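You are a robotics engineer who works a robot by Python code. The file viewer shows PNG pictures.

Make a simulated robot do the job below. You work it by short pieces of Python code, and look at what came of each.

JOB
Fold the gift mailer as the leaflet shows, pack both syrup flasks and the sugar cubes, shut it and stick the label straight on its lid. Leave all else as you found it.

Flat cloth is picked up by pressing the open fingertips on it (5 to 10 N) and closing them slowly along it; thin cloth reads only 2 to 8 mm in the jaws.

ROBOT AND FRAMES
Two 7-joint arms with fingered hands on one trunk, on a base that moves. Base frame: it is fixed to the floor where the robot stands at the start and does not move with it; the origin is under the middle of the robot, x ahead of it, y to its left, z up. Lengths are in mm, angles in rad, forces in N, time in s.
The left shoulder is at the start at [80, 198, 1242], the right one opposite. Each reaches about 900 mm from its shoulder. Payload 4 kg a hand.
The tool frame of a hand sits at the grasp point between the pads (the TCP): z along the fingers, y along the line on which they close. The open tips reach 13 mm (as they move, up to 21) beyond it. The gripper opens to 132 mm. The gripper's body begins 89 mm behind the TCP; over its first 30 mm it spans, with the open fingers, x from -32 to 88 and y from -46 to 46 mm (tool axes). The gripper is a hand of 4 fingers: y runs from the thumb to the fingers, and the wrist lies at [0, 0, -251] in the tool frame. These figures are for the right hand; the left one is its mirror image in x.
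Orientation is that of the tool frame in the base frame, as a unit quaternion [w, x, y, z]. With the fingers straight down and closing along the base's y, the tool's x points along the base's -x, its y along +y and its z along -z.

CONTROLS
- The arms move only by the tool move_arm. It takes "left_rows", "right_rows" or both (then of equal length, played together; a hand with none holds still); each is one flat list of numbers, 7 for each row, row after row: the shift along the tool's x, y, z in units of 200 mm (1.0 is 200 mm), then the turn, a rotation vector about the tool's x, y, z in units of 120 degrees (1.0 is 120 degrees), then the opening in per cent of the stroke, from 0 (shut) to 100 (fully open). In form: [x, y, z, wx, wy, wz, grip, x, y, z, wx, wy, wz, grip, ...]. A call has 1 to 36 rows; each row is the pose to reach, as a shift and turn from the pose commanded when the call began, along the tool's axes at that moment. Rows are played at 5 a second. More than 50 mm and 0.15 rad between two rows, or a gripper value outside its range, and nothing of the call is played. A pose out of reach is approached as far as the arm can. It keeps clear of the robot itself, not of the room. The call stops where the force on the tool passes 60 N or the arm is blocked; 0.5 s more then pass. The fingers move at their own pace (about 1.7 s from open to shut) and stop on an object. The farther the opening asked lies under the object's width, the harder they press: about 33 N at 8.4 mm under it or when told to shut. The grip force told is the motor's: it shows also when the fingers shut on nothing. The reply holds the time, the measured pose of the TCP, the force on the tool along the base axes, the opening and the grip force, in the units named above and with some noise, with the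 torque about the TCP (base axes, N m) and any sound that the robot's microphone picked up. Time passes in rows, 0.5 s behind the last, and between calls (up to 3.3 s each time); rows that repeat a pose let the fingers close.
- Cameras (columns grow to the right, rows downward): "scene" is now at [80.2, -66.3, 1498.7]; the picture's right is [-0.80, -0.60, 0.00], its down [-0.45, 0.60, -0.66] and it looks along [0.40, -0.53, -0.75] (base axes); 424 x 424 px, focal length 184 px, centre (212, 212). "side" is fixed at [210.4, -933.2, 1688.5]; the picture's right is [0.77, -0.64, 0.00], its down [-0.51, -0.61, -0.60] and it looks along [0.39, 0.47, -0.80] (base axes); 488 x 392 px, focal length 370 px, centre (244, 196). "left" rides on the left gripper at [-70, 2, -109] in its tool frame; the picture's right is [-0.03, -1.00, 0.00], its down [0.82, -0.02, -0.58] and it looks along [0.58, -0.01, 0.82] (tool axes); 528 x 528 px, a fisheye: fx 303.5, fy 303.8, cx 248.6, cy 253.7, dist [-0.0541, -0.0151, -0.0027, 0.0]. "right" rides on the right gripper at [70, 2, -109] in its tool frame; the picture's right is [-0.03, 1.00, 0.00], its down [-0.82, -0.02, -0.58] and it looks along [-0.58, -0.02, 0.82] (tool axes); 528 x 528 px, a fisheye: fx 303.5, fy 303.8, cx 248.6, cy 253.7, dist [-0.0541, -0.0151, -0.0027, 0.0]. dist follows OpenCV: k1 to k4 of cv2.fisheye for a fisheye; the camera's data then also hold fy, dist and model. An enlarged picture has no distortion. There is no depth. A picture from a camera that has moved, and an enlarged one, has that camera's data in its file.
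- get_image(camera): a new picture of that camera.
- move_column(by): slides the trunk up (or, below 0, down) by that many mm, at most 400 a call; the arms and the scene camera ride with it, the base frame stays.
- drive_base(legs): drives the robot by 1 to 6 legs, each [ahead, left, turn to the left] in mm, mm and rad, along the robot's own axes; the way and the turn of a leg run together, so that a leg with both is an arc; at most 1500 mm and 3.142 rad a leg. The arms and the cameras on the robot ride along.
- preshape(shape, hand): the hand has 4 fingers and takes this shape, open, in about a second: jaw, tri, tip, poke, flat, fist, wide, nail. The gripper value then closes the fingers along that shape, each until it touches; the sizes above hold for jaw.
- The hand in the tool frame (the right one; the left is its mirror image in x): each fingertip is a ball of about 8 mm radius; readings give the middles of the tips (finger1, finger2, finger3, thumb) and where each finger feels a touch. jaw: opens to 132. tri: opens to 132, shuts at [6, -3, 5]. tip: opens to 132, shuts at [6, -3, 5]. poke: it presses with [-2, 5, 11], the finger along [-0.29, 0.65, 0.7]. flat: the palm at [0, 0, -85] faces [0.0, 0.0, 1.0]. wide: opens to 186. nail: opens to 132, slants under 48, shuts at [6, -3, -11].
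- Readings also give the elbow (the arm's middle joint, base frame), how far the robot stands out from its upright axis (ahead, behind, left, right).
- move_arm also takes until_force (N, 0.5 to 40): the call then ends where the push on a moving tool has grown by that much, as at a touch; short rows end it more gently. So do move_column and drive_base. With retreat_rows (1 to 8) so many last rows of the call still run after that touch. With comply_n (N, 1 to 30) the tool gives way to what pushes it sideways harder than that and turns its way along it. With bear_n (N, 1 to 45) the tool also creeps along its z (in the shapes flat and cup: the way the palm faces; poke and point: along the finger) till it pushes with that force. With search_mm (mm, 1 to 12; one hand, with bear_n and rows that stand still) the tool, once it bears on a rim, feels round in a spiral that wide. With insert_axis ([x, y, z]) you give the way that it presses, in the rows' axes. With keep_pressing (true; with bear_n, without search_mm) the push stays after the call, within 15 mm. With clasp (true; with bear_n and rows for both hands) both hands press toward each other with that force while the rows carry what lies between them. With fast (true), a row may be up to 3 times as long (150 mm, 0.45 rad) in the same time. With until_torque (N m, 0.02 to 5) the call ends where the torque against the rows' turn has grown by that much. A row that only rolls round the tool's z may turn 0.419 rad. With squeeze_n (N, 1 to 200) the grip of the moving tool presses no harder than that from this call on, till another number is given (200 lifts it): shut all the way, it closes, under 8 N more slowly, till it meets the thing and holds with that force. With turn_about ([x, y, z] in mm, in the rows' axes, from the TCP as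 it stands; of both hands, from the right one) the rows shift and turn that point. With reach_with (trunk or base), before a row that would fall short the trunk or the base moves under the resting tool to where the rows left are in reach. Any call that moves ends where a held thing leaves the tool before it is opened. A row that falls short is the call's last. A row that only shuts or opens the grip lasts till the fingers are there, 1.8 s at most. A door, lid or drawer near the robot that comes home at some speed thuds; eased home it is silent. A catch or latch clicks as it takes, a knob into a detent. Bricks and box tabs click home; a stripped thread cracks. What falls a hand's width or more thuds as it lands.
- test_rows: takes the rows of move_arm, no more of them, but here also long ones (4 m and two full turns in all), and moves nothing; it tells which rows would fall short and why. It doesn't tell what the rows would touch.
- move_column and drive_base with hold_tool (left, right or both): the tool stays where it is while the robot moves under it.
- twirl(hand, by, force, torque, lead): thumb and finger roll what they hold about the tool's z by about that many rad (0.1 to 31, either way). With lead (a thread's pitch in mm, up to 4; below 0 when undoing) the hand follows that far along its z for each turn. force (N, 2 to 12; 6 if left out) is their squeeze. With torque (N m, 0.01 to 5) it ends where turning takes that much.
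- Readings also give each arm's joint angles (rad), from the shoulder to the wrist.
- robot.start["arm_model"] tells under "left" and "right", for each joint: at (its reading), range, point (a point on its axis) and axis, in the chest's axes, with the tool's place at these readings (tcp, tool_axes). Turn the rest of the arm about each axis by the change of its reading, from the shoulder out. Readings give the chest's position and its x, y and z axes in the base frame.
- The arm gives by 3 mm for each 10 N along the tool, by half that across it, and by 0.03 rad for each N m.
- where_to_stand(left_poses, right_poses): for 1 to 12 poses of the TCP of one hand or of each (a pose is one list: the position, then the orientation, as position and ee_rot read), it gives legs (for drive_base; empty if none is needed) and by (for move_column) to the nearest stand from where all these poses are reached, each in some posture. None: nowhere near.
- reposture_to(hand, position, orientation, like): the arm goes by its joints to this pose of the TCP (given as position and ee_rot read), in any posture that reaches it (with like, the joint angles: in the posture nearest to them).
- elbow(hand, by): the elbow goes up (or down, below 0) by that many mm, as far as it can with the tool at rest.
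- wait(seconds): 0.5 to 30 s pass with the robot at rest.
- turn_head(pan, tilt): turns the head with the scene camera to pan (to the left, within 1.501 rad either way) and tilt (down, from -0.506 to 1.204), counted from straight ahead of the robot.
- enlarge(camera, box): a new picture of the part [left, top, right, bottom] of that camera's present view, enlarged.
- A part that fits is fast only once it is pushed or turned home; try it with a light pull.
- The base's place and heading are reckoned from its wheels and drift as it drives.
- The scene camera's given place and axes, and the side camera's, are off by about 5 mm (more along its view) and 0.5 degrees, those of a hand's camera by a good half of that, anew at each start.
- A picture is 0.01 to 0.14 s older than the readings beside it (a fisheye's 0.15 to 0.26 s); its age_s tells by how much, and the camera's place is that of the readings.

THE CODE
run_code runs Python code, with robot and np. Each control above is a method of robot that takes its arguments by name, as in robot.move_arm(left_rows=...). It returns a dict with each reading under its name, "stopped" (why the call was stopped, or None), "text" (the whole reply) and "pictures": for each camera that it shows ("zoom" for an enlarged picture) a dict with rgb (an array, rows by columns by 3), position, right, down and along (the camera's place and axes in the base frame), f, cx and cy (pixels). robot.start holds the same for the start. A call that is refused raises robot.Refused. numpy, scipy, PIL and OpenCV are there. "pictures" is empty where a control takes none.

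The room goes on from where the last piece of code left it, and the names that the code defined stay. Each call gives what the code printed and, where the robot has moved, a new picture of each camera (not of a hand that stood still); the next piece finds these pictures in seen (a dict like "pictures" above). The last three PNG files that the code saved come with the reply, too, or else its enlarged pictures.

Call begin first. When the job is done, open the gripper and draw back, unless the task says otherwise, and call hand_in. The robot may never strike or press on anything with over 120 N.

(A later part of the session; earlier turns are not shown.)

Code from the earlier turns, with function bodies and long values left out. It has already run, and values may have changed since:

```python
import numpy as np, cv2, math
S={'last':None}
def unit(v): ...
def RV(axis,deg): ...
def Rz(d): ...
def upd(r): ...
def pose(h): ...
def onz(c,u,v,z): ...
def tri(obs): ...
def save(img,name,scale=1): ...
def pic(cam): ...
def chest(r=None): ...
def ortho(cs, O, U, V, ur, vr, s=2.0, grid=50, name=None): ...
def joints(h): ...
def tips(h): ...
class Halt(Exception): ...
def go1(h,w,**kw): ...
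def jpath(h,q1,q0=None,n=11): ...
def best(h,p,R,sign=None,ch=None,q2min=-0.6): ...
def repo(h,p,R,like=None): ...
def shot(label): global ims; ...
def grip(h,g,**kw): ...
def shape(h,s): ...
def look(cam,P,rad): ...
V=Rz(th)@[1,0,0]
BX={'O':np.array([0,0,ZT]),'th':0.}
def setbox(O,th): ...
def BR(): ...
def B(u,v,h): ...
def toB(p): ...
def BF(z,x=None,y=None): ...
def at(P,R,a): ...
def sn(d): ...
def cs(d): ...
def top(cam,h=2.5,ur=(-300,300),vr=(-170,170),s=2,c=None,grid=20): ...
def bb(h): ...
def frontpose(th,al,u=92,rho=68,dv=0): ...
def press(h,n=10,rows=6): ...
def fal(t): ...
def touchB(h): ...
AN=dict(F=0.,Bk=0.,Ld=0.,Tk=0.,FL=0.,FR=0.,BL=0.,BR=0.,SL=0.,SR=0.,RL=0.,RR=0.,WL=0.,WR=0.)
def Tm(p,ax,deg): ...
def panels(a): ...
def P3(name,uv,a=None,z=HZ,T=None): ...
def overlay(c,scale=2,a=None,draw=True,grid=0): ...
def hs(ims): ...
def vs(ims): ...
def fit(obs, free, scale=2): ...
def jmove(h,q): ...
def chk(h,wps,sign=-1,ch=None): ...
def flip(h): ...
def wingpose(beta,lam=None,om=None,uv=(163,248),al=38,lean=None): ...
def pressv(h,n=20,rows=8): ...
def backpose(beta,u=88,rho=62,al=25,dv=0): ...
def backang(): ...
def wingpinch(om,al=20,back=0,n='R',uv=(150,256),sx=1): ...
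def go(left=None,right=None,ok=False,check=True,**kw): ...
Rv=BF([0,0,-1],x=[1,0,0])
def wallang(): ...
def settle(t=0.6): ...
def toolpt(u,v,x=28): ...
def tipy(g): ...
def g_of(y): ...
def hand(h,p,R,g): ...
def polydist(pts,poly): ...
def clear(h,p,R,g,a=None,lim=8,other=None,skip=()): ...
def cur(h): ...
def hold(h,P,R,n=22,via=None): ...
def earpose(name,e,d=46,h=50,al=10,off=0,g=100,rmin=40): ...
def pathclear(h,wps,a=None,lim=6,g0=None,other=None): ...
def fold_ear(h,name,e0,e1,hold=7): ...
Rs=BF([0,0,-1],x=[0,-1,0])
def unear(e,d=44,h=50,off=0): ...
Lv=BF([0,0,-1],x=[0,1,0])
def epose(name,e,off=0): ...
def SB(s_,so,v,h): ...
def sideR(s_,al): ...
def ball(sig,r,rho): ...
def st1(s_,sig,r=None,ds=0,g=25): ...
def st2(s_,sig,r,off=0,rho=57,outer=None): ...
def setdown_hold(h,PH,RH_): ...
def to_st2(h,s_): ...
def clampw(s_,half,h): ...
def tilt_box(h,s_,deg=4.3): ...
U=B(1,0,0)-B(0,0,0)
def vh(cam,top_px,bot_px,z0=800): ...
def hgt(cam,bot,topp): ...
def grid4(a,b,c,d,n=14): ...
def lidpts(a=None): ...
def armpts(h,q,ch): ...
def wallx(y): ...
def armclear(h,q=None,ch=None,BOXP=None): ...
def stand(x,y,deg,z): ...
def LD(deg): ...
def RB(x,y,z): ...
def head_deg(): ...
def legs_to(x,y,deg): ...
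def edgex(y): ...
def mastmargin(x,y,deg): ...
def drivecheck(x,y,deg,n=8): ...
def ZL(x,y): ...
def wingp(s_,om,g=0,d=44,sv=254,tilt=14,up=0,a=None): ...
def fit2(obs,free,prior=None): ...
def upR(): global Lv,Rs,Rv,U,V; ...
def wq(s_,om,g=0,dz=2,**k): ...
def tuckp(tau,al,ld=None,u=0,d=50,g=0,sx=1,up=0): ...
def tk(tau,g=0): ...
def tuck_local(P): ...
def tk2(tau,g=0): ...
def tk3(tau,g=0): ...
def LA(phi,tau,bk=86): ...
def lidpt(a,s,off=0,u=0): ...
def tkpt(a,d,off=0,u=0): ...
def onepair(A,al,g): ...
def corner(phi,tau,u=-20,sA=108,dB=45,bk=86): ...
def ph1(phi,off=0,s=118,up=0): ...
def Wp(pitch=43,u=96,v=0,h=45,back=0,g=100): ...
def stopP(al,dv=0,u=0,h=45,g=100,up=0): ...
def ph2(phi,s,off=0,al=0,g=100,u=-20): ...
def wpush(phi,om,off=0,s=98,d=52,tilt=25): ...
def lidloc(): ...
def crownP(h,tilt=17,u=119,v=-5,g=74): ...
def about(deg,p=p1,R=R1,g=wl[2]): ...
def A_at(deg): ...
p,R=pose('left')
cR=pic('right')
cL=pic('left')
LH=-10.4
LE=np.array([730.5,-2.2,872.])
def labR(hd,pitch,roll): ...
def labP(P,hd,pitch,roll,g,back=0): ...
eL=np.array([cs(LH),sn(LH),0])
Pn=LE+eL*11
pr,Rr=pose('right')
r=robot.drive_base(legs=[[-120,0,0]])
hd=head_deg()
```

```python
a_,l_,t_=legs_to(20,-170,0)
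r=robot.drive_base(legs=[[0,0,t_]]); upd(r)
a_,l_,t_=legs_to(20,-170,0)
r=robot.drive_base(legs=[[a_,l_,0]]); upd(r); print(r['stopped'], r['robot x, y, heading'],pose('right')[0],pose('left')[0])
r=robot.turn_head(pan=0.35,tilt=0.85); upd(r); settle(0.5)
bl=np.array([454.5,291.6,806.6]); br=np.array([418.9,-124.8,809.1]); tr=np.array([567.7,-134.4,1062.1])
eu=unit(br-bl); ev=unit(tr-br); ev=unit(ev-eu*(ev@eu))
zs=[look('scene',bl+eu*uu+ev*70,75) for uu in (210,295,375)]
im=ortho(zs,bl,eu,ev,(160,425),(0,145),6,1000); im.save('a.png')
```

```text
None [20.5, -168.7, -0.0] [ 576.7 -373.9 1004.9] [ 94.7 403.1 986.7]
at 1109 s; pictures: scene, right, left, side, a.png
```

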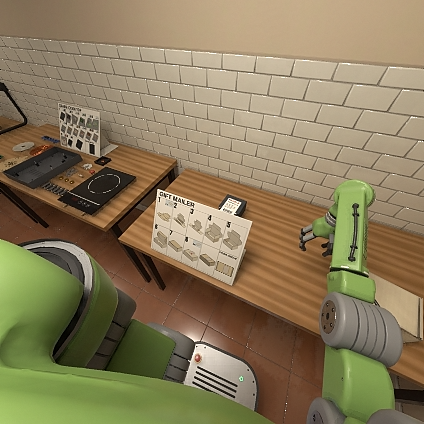

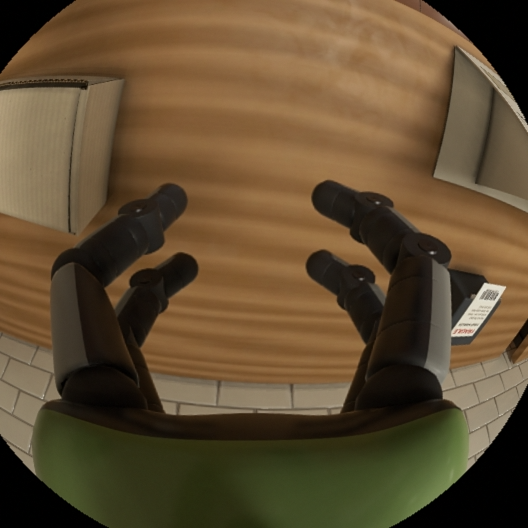

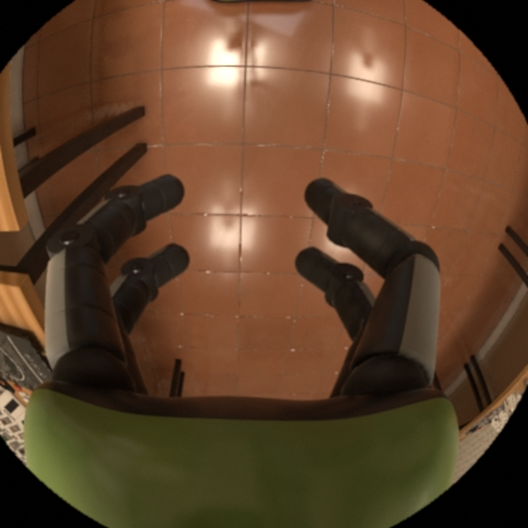

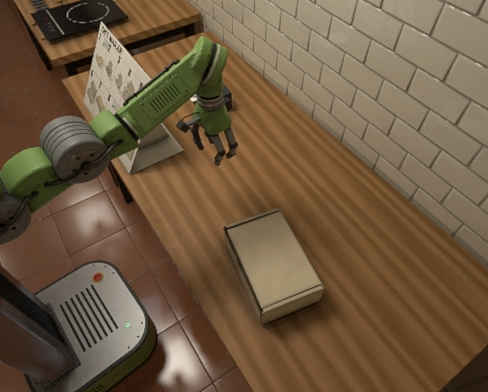

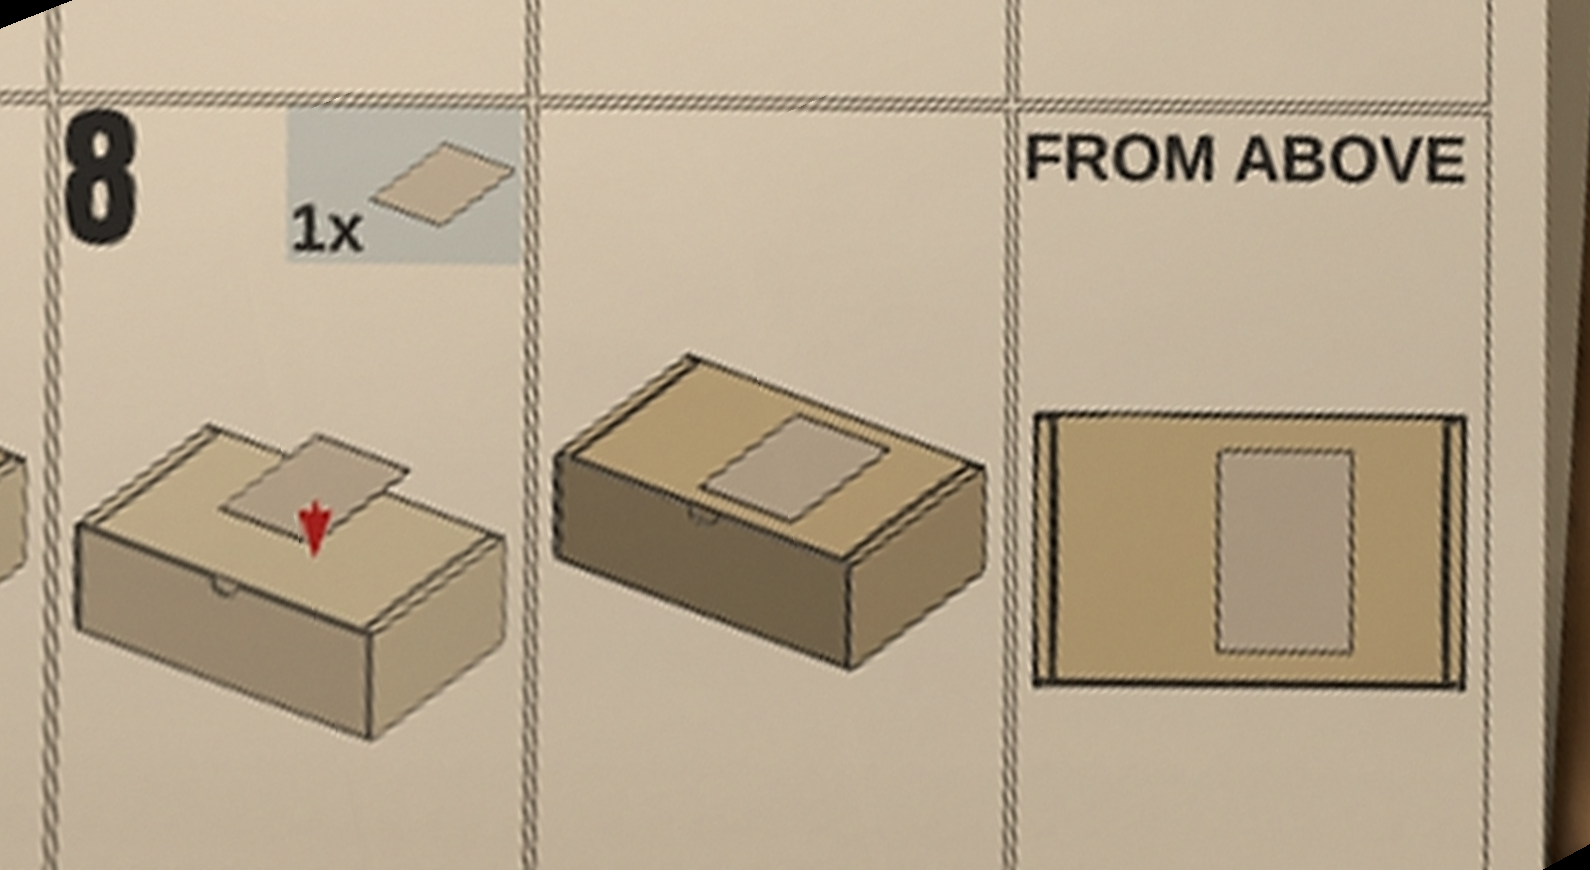

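```python
drivecheck(225,-175,0,2)
a_,l_,t_=legs_to(225,-175,0)
r=robot.drive_base(legs=[[a_,l_,0]]); upd(r); r=robot.move_column(by=1305-chest()[0][2]); upd(r)
r=robot.turn_head(pan=0.15,tilt=0.85); upd(r)
print(r['robot x, y, heading'],pose('right')[0],armclear('left'))
wa=labP(Pn,LH,12,0,30,125)
wp=[(np.array([735,-290,945.]),labR(LH,55,0),30),(np.array([715,-190,915.]),labR(LH,25,0),30),wa]
for w in wp:
    go(right=[w],quiet=True); A_=armpts('right',joints('right'),chest()); print(armclear('right'),int((A_[:,2]-A_[:,3]).min()-800))
settle(0.6); cR=pic('right'); z1=look('right',Pn+eL*20,70)
save(hs([cR['rgb'],z1['rgb']]),'a.png',1.8)
```

```text
0.0 mast 408 L (383, 2) (585, 1) 902 R 187 (223, 6) 701
0.5 mast 307 L (295, 2) (529, 1) 801 R 209 (238, 6) 697
1.0 mast 206 L (208, 2) (486, 1) 700 R 199 (256, 2) 693
[224.2, -173.7, 0.001] [ 778.  -380.1  985.8] {'leaf': (203, 2), 'box': (480, 1), 'wall': (703, 1), 'rwall': 1009}
{'leaf': (188, 7), 'box': (166, 3), 'wall': (281, 5), 'rwall': 655} 181
{'leaf': (114, 7), 'box': (108, 3), 'wall': (315, 6), 'rwall': 675} 107
{'leaf': (57, 7), 'box': (101, 3), 'wall': (333, 6), 'rwall': 694} 68
at 1118 s; pictures: scene, right, left, side, a.png
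```

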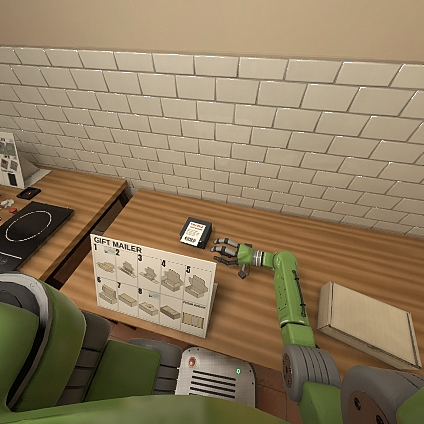

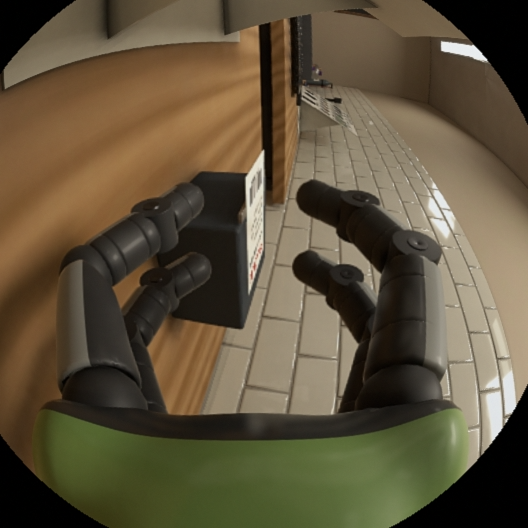

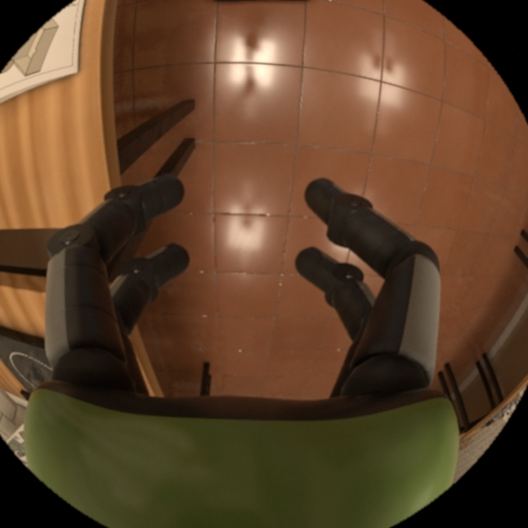

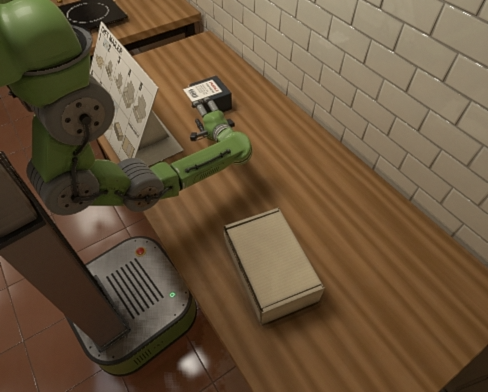

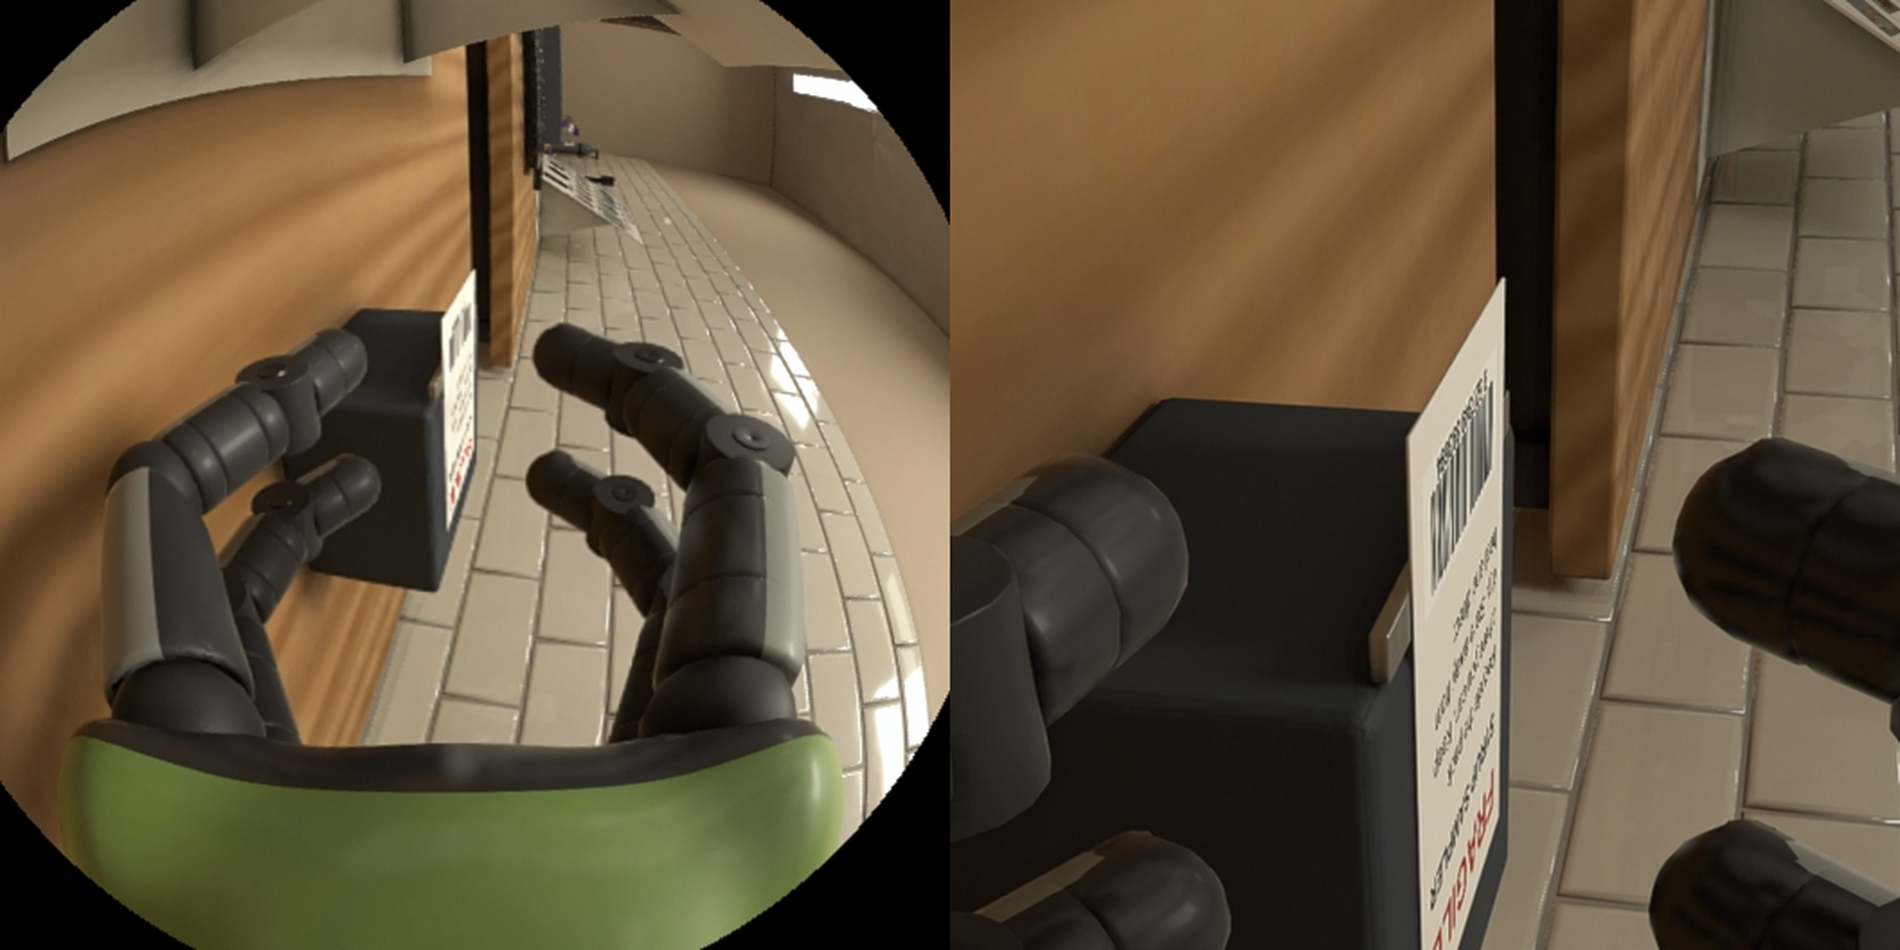

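```python
zA=z1; cA=cR
go(right=[(wa[0]+[0,0,80]+wa[1][:,2]*25,labR(LH,35,0),70)],quiet=True)
settle(0.7); cB=pic('right'); zB=look('right',Pn+eL*35,85)
save(hs([cB['rgb'],zB['rgb']]),'a.png',1.8)
```

```text
at 1120 s; pictures: scene, right, side, a.png
```

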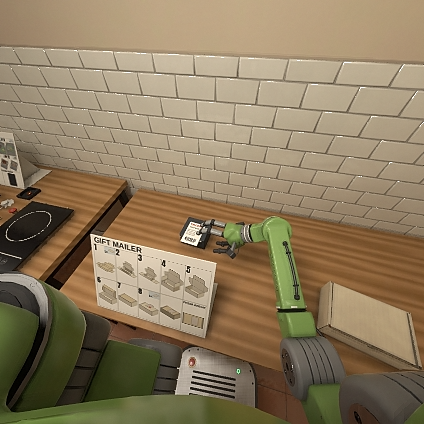

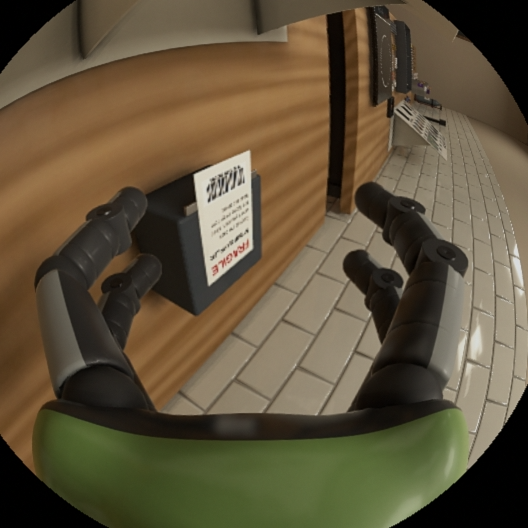

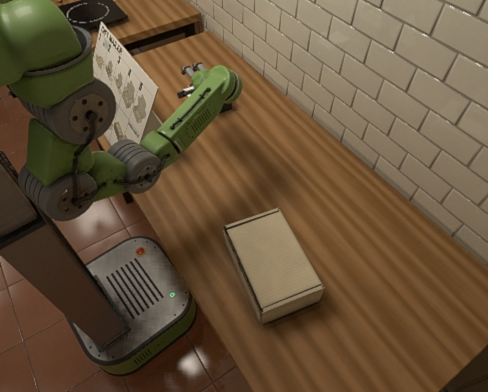

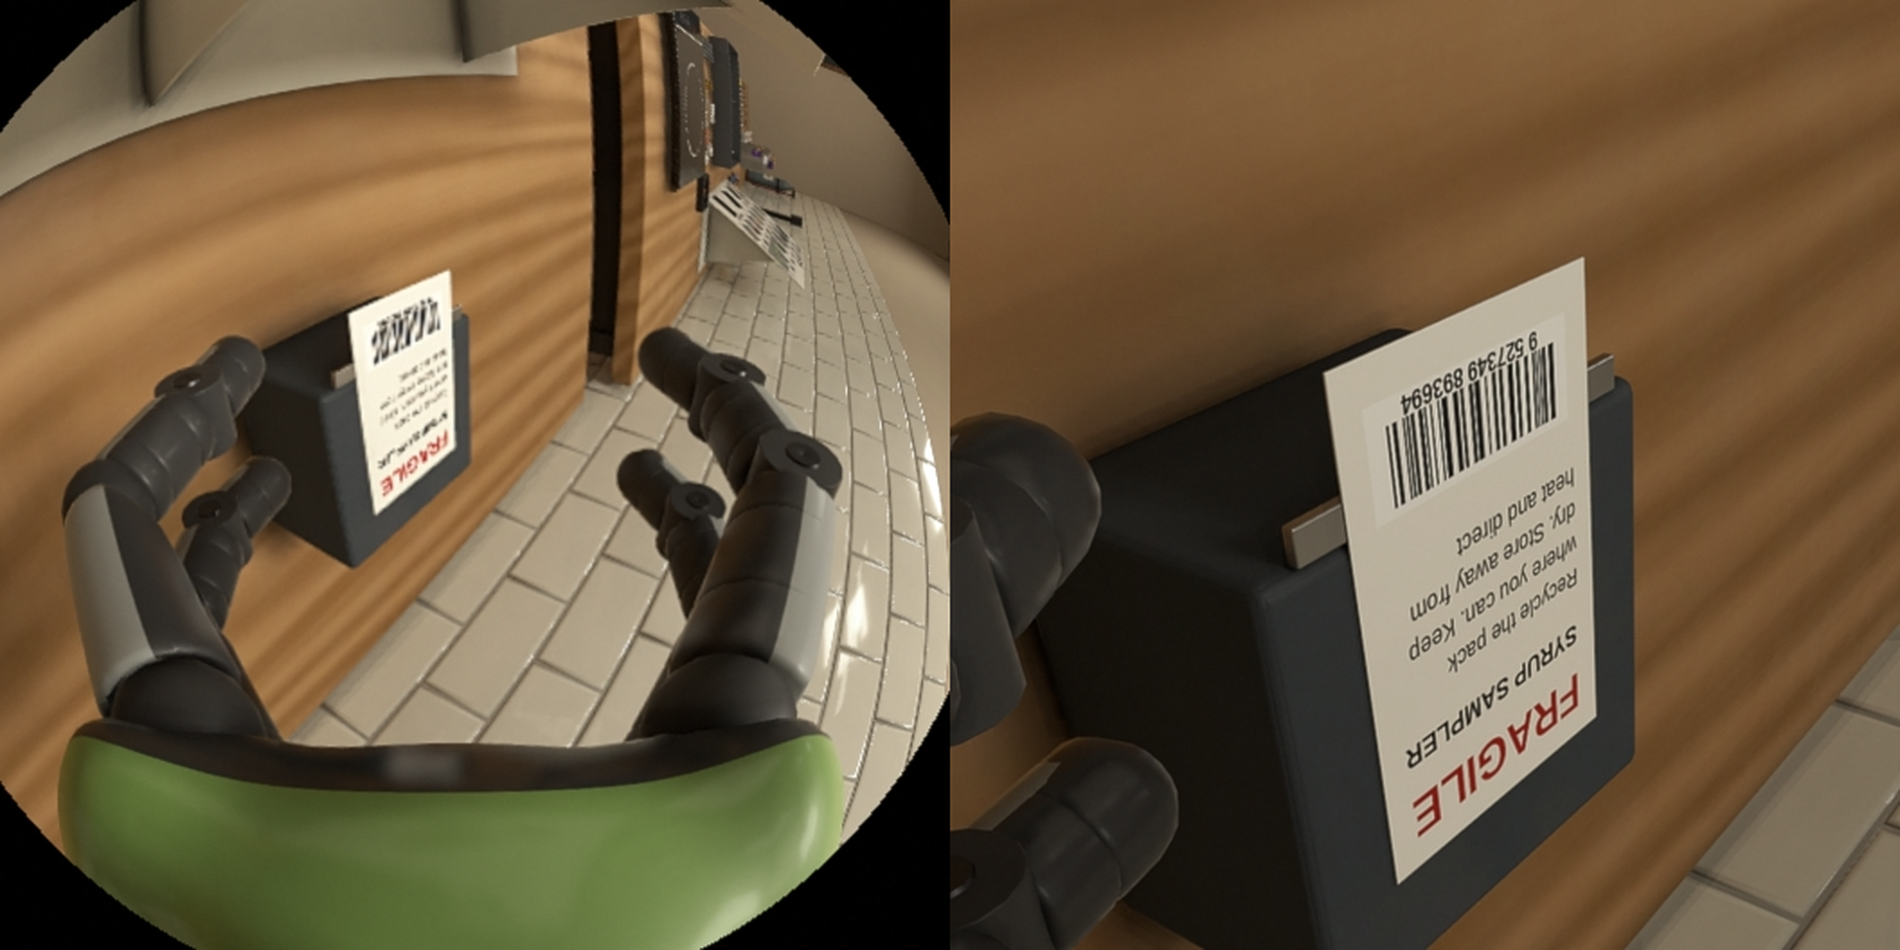

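```python
def Z(c,x,y): return (c,(x-950)/1.8-0.22,y/1.8-0.22)
nl=tri([Z(zA,1504,279),Z(zB,1584,257)]); nr=tri([Z(zA,1407,433),Z(zB,1324,373)]); print(nl,nr)
zl=(nl[0][2]+nr[0][2])/2
for zz in (zl,871):
    C=[onz(*Z(zB,*px),zz) for px in ((1584,257),(1324,373),(1398,884),(1596,716))]; print(zz,np.round(C,1),[round(np.linalg.norm(C[i]-C[(i+1)%4]),1) for i in range(4)],np.degrees(np.arctan2(*((C[2]+C[3]-C[0]-C[1])[[1,0]]))))
pe=tri([Z(zA,1386,636),Z(zB,1293,530)]); print('peel',pe,(pe[0]-nr[0])@eL)
print('gusset foot',onz(cB,152/1.8,104/1.8,802),onz(cA,196/1.8,69/1.8,802))
```

```text
(array([739.42,  35.5 , 878.01]), [0.8, 0.8]) (array([725.69, -38.33, 877.73]), [0.3, 0.3])
877.8702351623856 [[738.8  35.9 877.9]
 [725.3 -38.4 877.9]
 [836.2 -58.1 877.9]
 [849.6  15.9 877.9]] [np.float64(75.5), np.float64(112.6), np.float64(75.2), np.float64(112.6)] -10.161868184531706
871 [[743.8  44.9 871. ]
 [729.8 -32.5 871. ]
 [845.5 -53.1 871. ]
 [859.4  24.  871. ]] [np.float64(78.7), np.float64(117.4), np.float64(78.4), np.float64(117.5)] -10.161868184531702
peel (array([747.66, -53.89, 876.68]), [0.5, 0.5]) 24.412847746383804
gusset foot [605.81 -59.11 802.  ] [607.47 -56.1  802.  ]
at 1120 s; pictures: none, as the robot has not moved
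```

```python
LH=-10.2; eL=np.array([cs(LH),sn(LH),0]); LE=np.array([732.3,-1.3,877.2]); Pn=LE+eL*10
go(right=[labP(Pn,LH,8,0,28,100)],quiet=True)
r=go(right=[labP(Pn,LH,8,0,28,0)],until_force=3,step=10)
print(tips('right')); A_=armpts('right',joints('right'),chest()); print(armclear('right'),int((A_[:,2]-A_[:,3]).min()-800))
settle(0.6); cR=pic('right'); save(hs([cR['rgb'][:424],look('scene',Pn,130)['rgb']]),'a.png',2); save(look('side',Pn,130)['rgb'],'b.png',2)
```

```text
t=1125.8 stopped=None
 right p=[721.2  -1.4 877.7] z=[ 0.17  0.97 -0.14] y=[0.02 0.14 0.99] F=[0.8 0.5 0.1] T=[-0.03 -0.02  0.02] w=37.2 g=0.1
  > right joints allow a turn about the tool's z of: [4.538, -1.745]
  > stops so far: 2
[[704.95  10.76 903.66]
 [740.66   4.82 902.93]
 [739.36  -3.36 851.59]
 [702.68   3.36 851.52]]
{'leaf': (0, 7), 'box': (140, 3), 'wall': (324, 6), 'rwall': 690} 38
at 1126 s; pictures: scene, right, side, a.png, b.png
```

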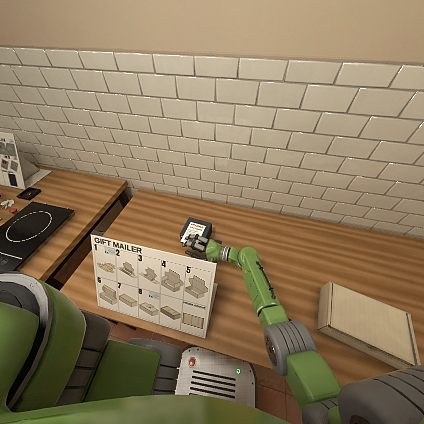

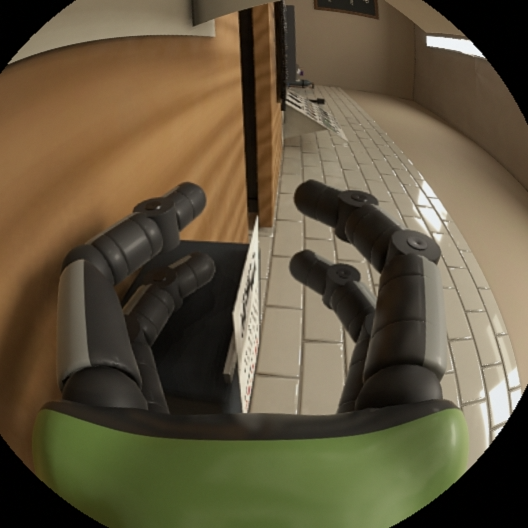

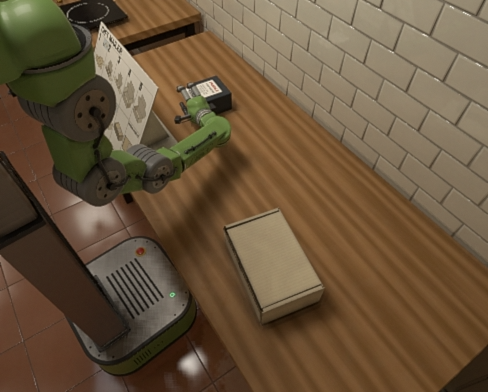

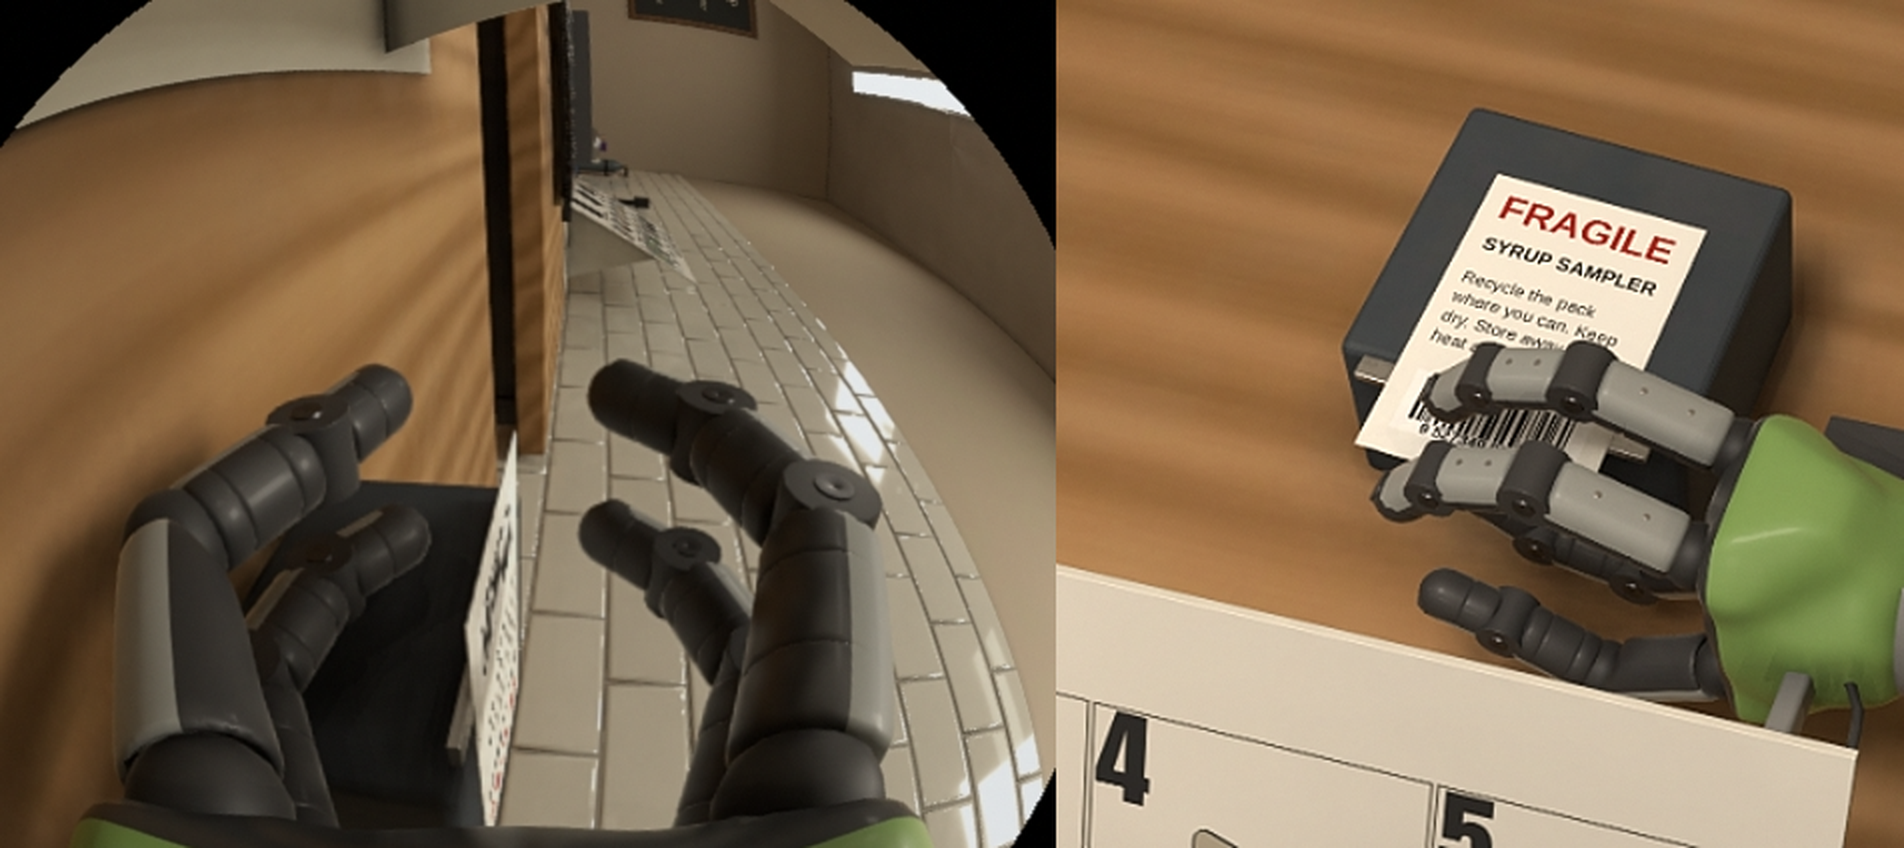

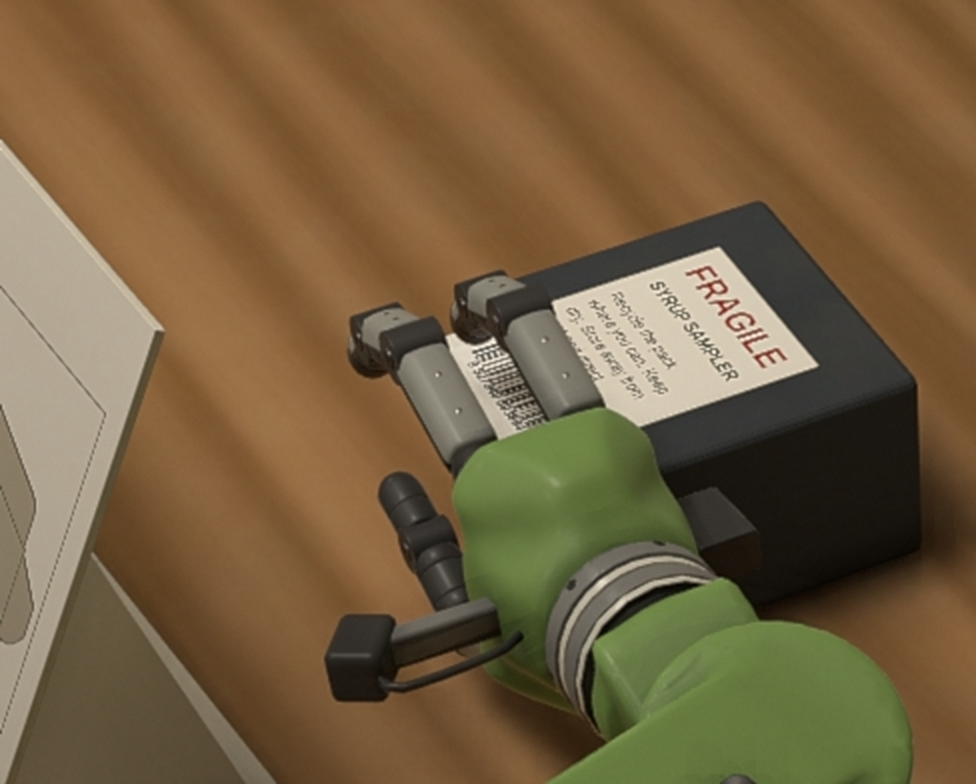

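```python
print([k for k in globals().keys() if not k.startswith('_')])
a=look('scene',LE,90); b=look('side',LE,110); c=pic('right'); d=pic('left')
print(type(a), a.keys() if isinstance(a,dict) else a.shape)
```

```text
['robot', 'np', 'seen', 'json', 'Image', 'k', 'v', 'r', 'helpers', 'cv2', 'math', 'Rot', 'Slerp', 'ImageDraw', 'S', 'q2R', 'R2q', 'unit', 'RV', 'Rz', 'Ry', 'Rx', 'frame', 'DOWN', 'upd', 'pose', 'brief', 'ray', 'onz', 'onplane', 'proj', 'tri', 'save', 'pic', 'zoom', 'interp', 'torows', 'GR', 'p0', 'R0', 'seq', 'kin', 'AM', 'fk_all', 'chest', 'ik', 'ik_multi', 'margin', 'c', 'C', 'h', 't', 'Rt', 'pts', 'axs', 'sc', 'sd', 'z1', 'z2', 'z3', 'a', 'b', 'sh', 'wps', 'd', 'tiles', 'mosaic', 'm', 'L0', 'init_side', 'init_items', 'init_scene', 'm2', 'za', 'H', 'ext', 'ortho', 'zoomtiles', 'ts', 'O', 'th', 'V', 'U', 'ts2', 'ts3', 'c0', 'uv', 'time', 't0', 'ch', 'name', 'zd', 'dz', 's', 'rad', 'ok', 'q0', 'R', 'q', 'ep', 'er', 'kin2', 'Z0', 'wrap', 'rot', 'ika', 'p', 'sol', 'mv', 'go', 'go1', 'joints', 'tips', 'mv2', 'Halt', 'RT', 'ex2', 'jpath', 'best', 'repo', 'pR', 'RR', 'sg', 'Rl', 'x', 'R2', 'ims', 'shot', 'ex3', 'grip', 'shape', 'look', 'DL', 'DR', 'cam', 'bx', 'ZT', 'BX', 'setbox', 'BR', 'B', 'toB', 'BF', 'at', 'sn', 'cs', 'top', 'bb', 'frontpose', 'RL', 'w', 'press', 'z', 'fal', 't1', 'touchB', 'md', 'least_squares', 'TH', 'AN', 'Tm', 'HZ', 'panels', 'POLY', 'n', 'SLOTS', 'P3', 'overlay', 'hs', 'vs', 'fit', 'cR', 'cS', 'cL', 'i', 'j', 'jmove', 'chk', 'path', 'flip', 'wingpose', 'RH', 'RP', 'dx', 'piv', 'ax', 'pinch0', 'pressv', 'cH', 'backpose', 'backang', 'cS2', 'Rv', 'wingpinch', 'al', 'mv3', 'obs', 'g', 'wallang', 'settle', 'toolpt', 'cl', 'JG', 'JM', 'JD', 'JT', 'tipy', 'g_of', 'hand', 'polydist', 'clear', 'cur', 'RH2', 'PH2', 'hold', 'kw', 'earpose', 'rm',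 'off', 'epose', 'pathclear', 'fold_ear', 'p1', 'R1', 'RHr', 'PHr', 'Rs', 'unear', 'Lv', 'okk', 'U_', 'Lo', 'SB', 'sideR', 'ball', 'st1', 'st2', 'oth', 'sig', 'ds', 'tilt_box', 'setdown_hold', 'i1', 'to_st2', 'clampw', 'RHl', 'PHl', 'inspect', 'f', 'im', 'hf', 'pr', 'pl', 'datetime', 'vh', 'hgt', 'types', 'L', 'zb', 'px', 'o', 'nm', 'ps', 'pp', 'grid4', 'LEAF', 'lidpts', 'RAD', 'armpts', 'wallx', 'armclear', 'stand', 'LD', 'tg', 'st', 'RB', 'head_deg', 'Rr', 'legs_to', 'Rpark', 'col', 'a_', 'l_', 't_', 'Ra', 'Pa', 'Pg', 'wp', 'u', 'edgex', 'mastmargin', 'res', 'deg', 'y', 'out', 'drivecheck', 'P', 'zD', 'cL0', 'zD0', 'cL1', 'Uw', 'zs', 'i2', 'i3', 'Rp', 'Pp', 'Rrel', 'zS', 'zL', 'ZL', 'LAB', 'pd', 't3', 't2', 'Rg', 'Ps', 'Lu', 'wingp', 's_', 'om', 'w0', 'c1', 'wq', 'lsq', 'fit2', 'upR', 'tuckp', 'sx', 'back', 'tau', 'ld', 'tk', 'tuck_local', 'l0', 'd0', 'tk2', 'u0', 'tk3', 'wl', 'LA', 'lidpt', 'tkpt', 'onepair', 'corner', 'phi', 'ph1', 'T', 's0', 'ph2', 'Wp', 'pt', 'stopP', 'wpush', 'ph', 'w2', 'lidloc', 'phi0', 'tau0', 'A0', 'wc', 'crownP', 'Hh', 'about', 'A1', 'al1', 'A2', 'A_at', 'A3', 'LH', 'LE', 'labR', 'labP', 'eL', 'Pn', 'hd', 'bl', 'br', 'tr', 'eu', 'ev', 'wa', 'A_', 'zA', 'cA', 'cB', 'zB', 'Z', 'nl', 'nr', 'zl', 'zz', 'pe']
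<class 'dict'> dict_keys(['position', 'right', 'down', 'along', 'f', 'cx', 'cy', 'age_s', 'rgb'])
at 1126 s; pictures: 1245_zoom.png, 1247_zoom.png
```

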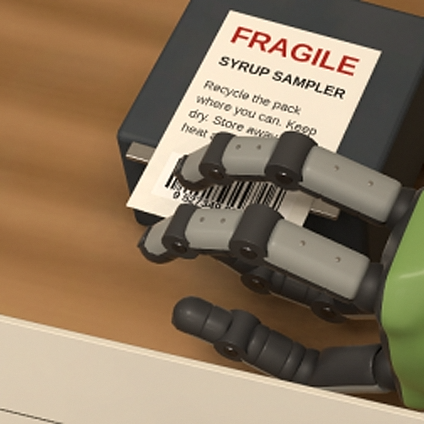

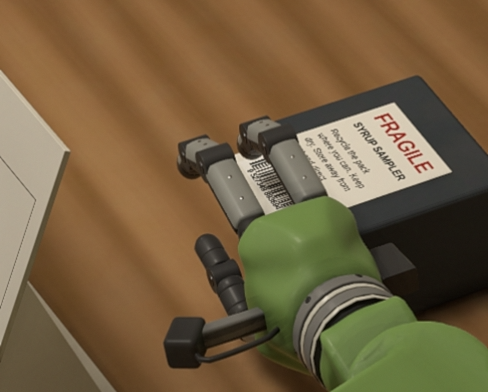

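```python
c=pic('right'); save(c['rgb'],'r.png',2)
z=look('right',Pn,60)
print(pose('right'), Pn, eL)
for t in tips('right'): print(np.round(t,1))
```

```text
(array([721.2,  -1.7, 877.9]), array([[-0.98,  0.02,  0.17],
       [ 0.18,  0.14,  0.97],
       [-0.  ,  0.99, -0.14]])) [742.14  -3.07 877.2 ] [ 0.98 -0.18  0.  ]
[705.   10.5 903.9]
[740.7   4.5 903.1]
[739.4  -3.7 851.8]
[702.7   3.1 851.7]
at 1126 s; pictures: r.png
```

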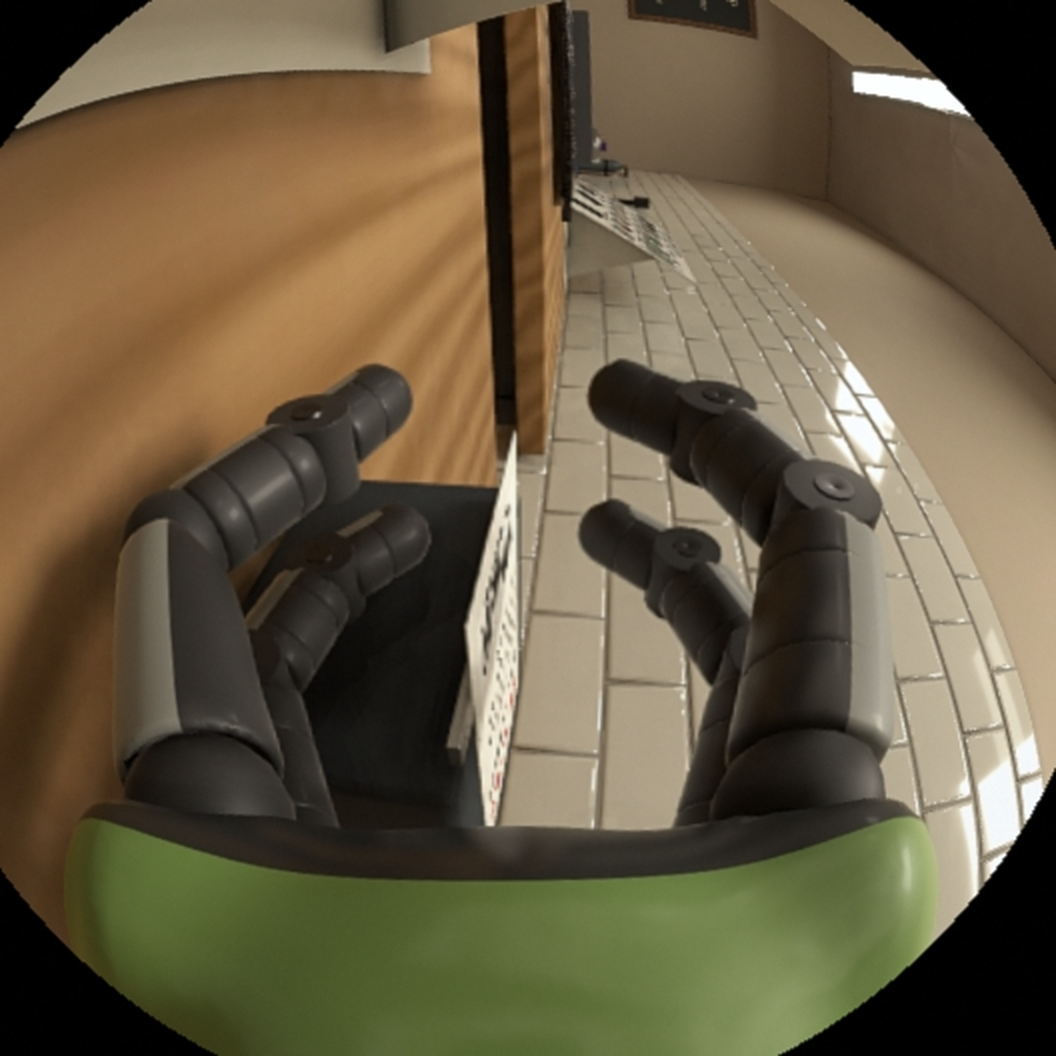

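```python
p,R,_=labP(Pn,LH,8,0,28,0)
r=go(right=[(p,R,14,3)],squeeze_n=15)
c=pic('right'); i1=c['rgb']
r=go(right=[(p,R,0,6)],squeeze_n=15)
settle(0.6); print(S['last']['text'])
c=pic('right'); save(hs([i1,c['rgb']]),'r.png',1.8)
a=look('scene',LE+30*eL,100); save(a['rgb'],'a.png',2)
```

```text
t=1127.5 stopped=None
 right p=[722.6  -5.3 877.3] z=[ 0.17  0.97 -0.14] y=[0.02 0.14 0.99] F=[ 0.6 -0.4  0.1] T=[0.03 0.01 0.01] w=18.5 g=0.2
  > right joints allow a turn about the tool's z of: [4.538, -1.745]
  > stops so far: 2
t=1129.4 stopped=None
 right p=[726.5  -5.  876.8] z=[ 0.17  0.97 -0.14] y=[0.02 0.14 0.99] F=[-0.4 -0.3 -0.1] T=[ 0.01 -0.02  0.01] w=0.2 g=14.6
  > right_touch: [-, [-17.5, -0.9, 4.4], [-18.3, -1.0, 4.3], -]
  > right joints allow a turn about the tool's z of: [4.538, -1.745]
  > stops so far: 2
time_s: 1130.0
left_position: [291.1, 394.5, 969.7]
left_ee_rot: [0.0, 0.737, 0.676, 0.0]
left_contact_force: [-0.5, 1.1, -0.2]
left_mean force: [-0.18, 0.03, -0.08]
left_torque: [0.02, 0.02, 0.01]
left_width: 51.8
left_grip_force: 0.1
left_shape: jaw
left_fingertips: [[-18.4, 34.2, 4.6], [17.7, 33.7, 4.4], [17.3, -34.6, 4.8], [-18.4, -34.0, 5.2]]
left_joint angles: [1.593, -0.52, 1.667, 0.895, 1.232, -2.794, -0.45]
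left_elbow: [299.0, 106.2, 1115.4]
right_position: [726.5, -5.0, 876.7]
right_ee_rot: [0.058, 0.066, 0.752, 0.653]
right_contact_force: [-0.3, 0.5, 0.7]
right_mean force: [-0.1, -0.15, 0.5]
right_torque: [0.02, -0.02, -0.01]
right_width: 0.2
right_grip_force: 14.6
right_shape: jaw
right_fingertips: [[17.8, 6.1, 4.4], [-17.8, 3.9, 3.9], [-17.7, -5.6, 5.0], [18.6, -5.1, 4.2]]
right_touch: [-, [-18.3, -0.5, 5.3], [-18.5, -1.0, 4.1], -]
right_joint angles: [-0.307, -0.131, 0.803, 0.656, 1.892, -1.255, -1.424]
right_elbow: [403.7, -342.0, 1019.9]
trunk travel left (down, up): [-706.0, 134.0]
robot x, y, heading: [224.2, -173.6, 0.001]
stands out: [534.0, 275.0, 629.0, 281.0]
chest position: [222.5, -175.4, 1296.8]
chest axes: [[1.0, 0.0032, -0.001], [-0.0032, 1.0, -0.0012], [0.001, 0.0012, 1.0]]
head pan, tilt: [0.152, 0.848]
stops so far: 2
at 1130 s; pictures: scene, right, side, r.png, a.png
```

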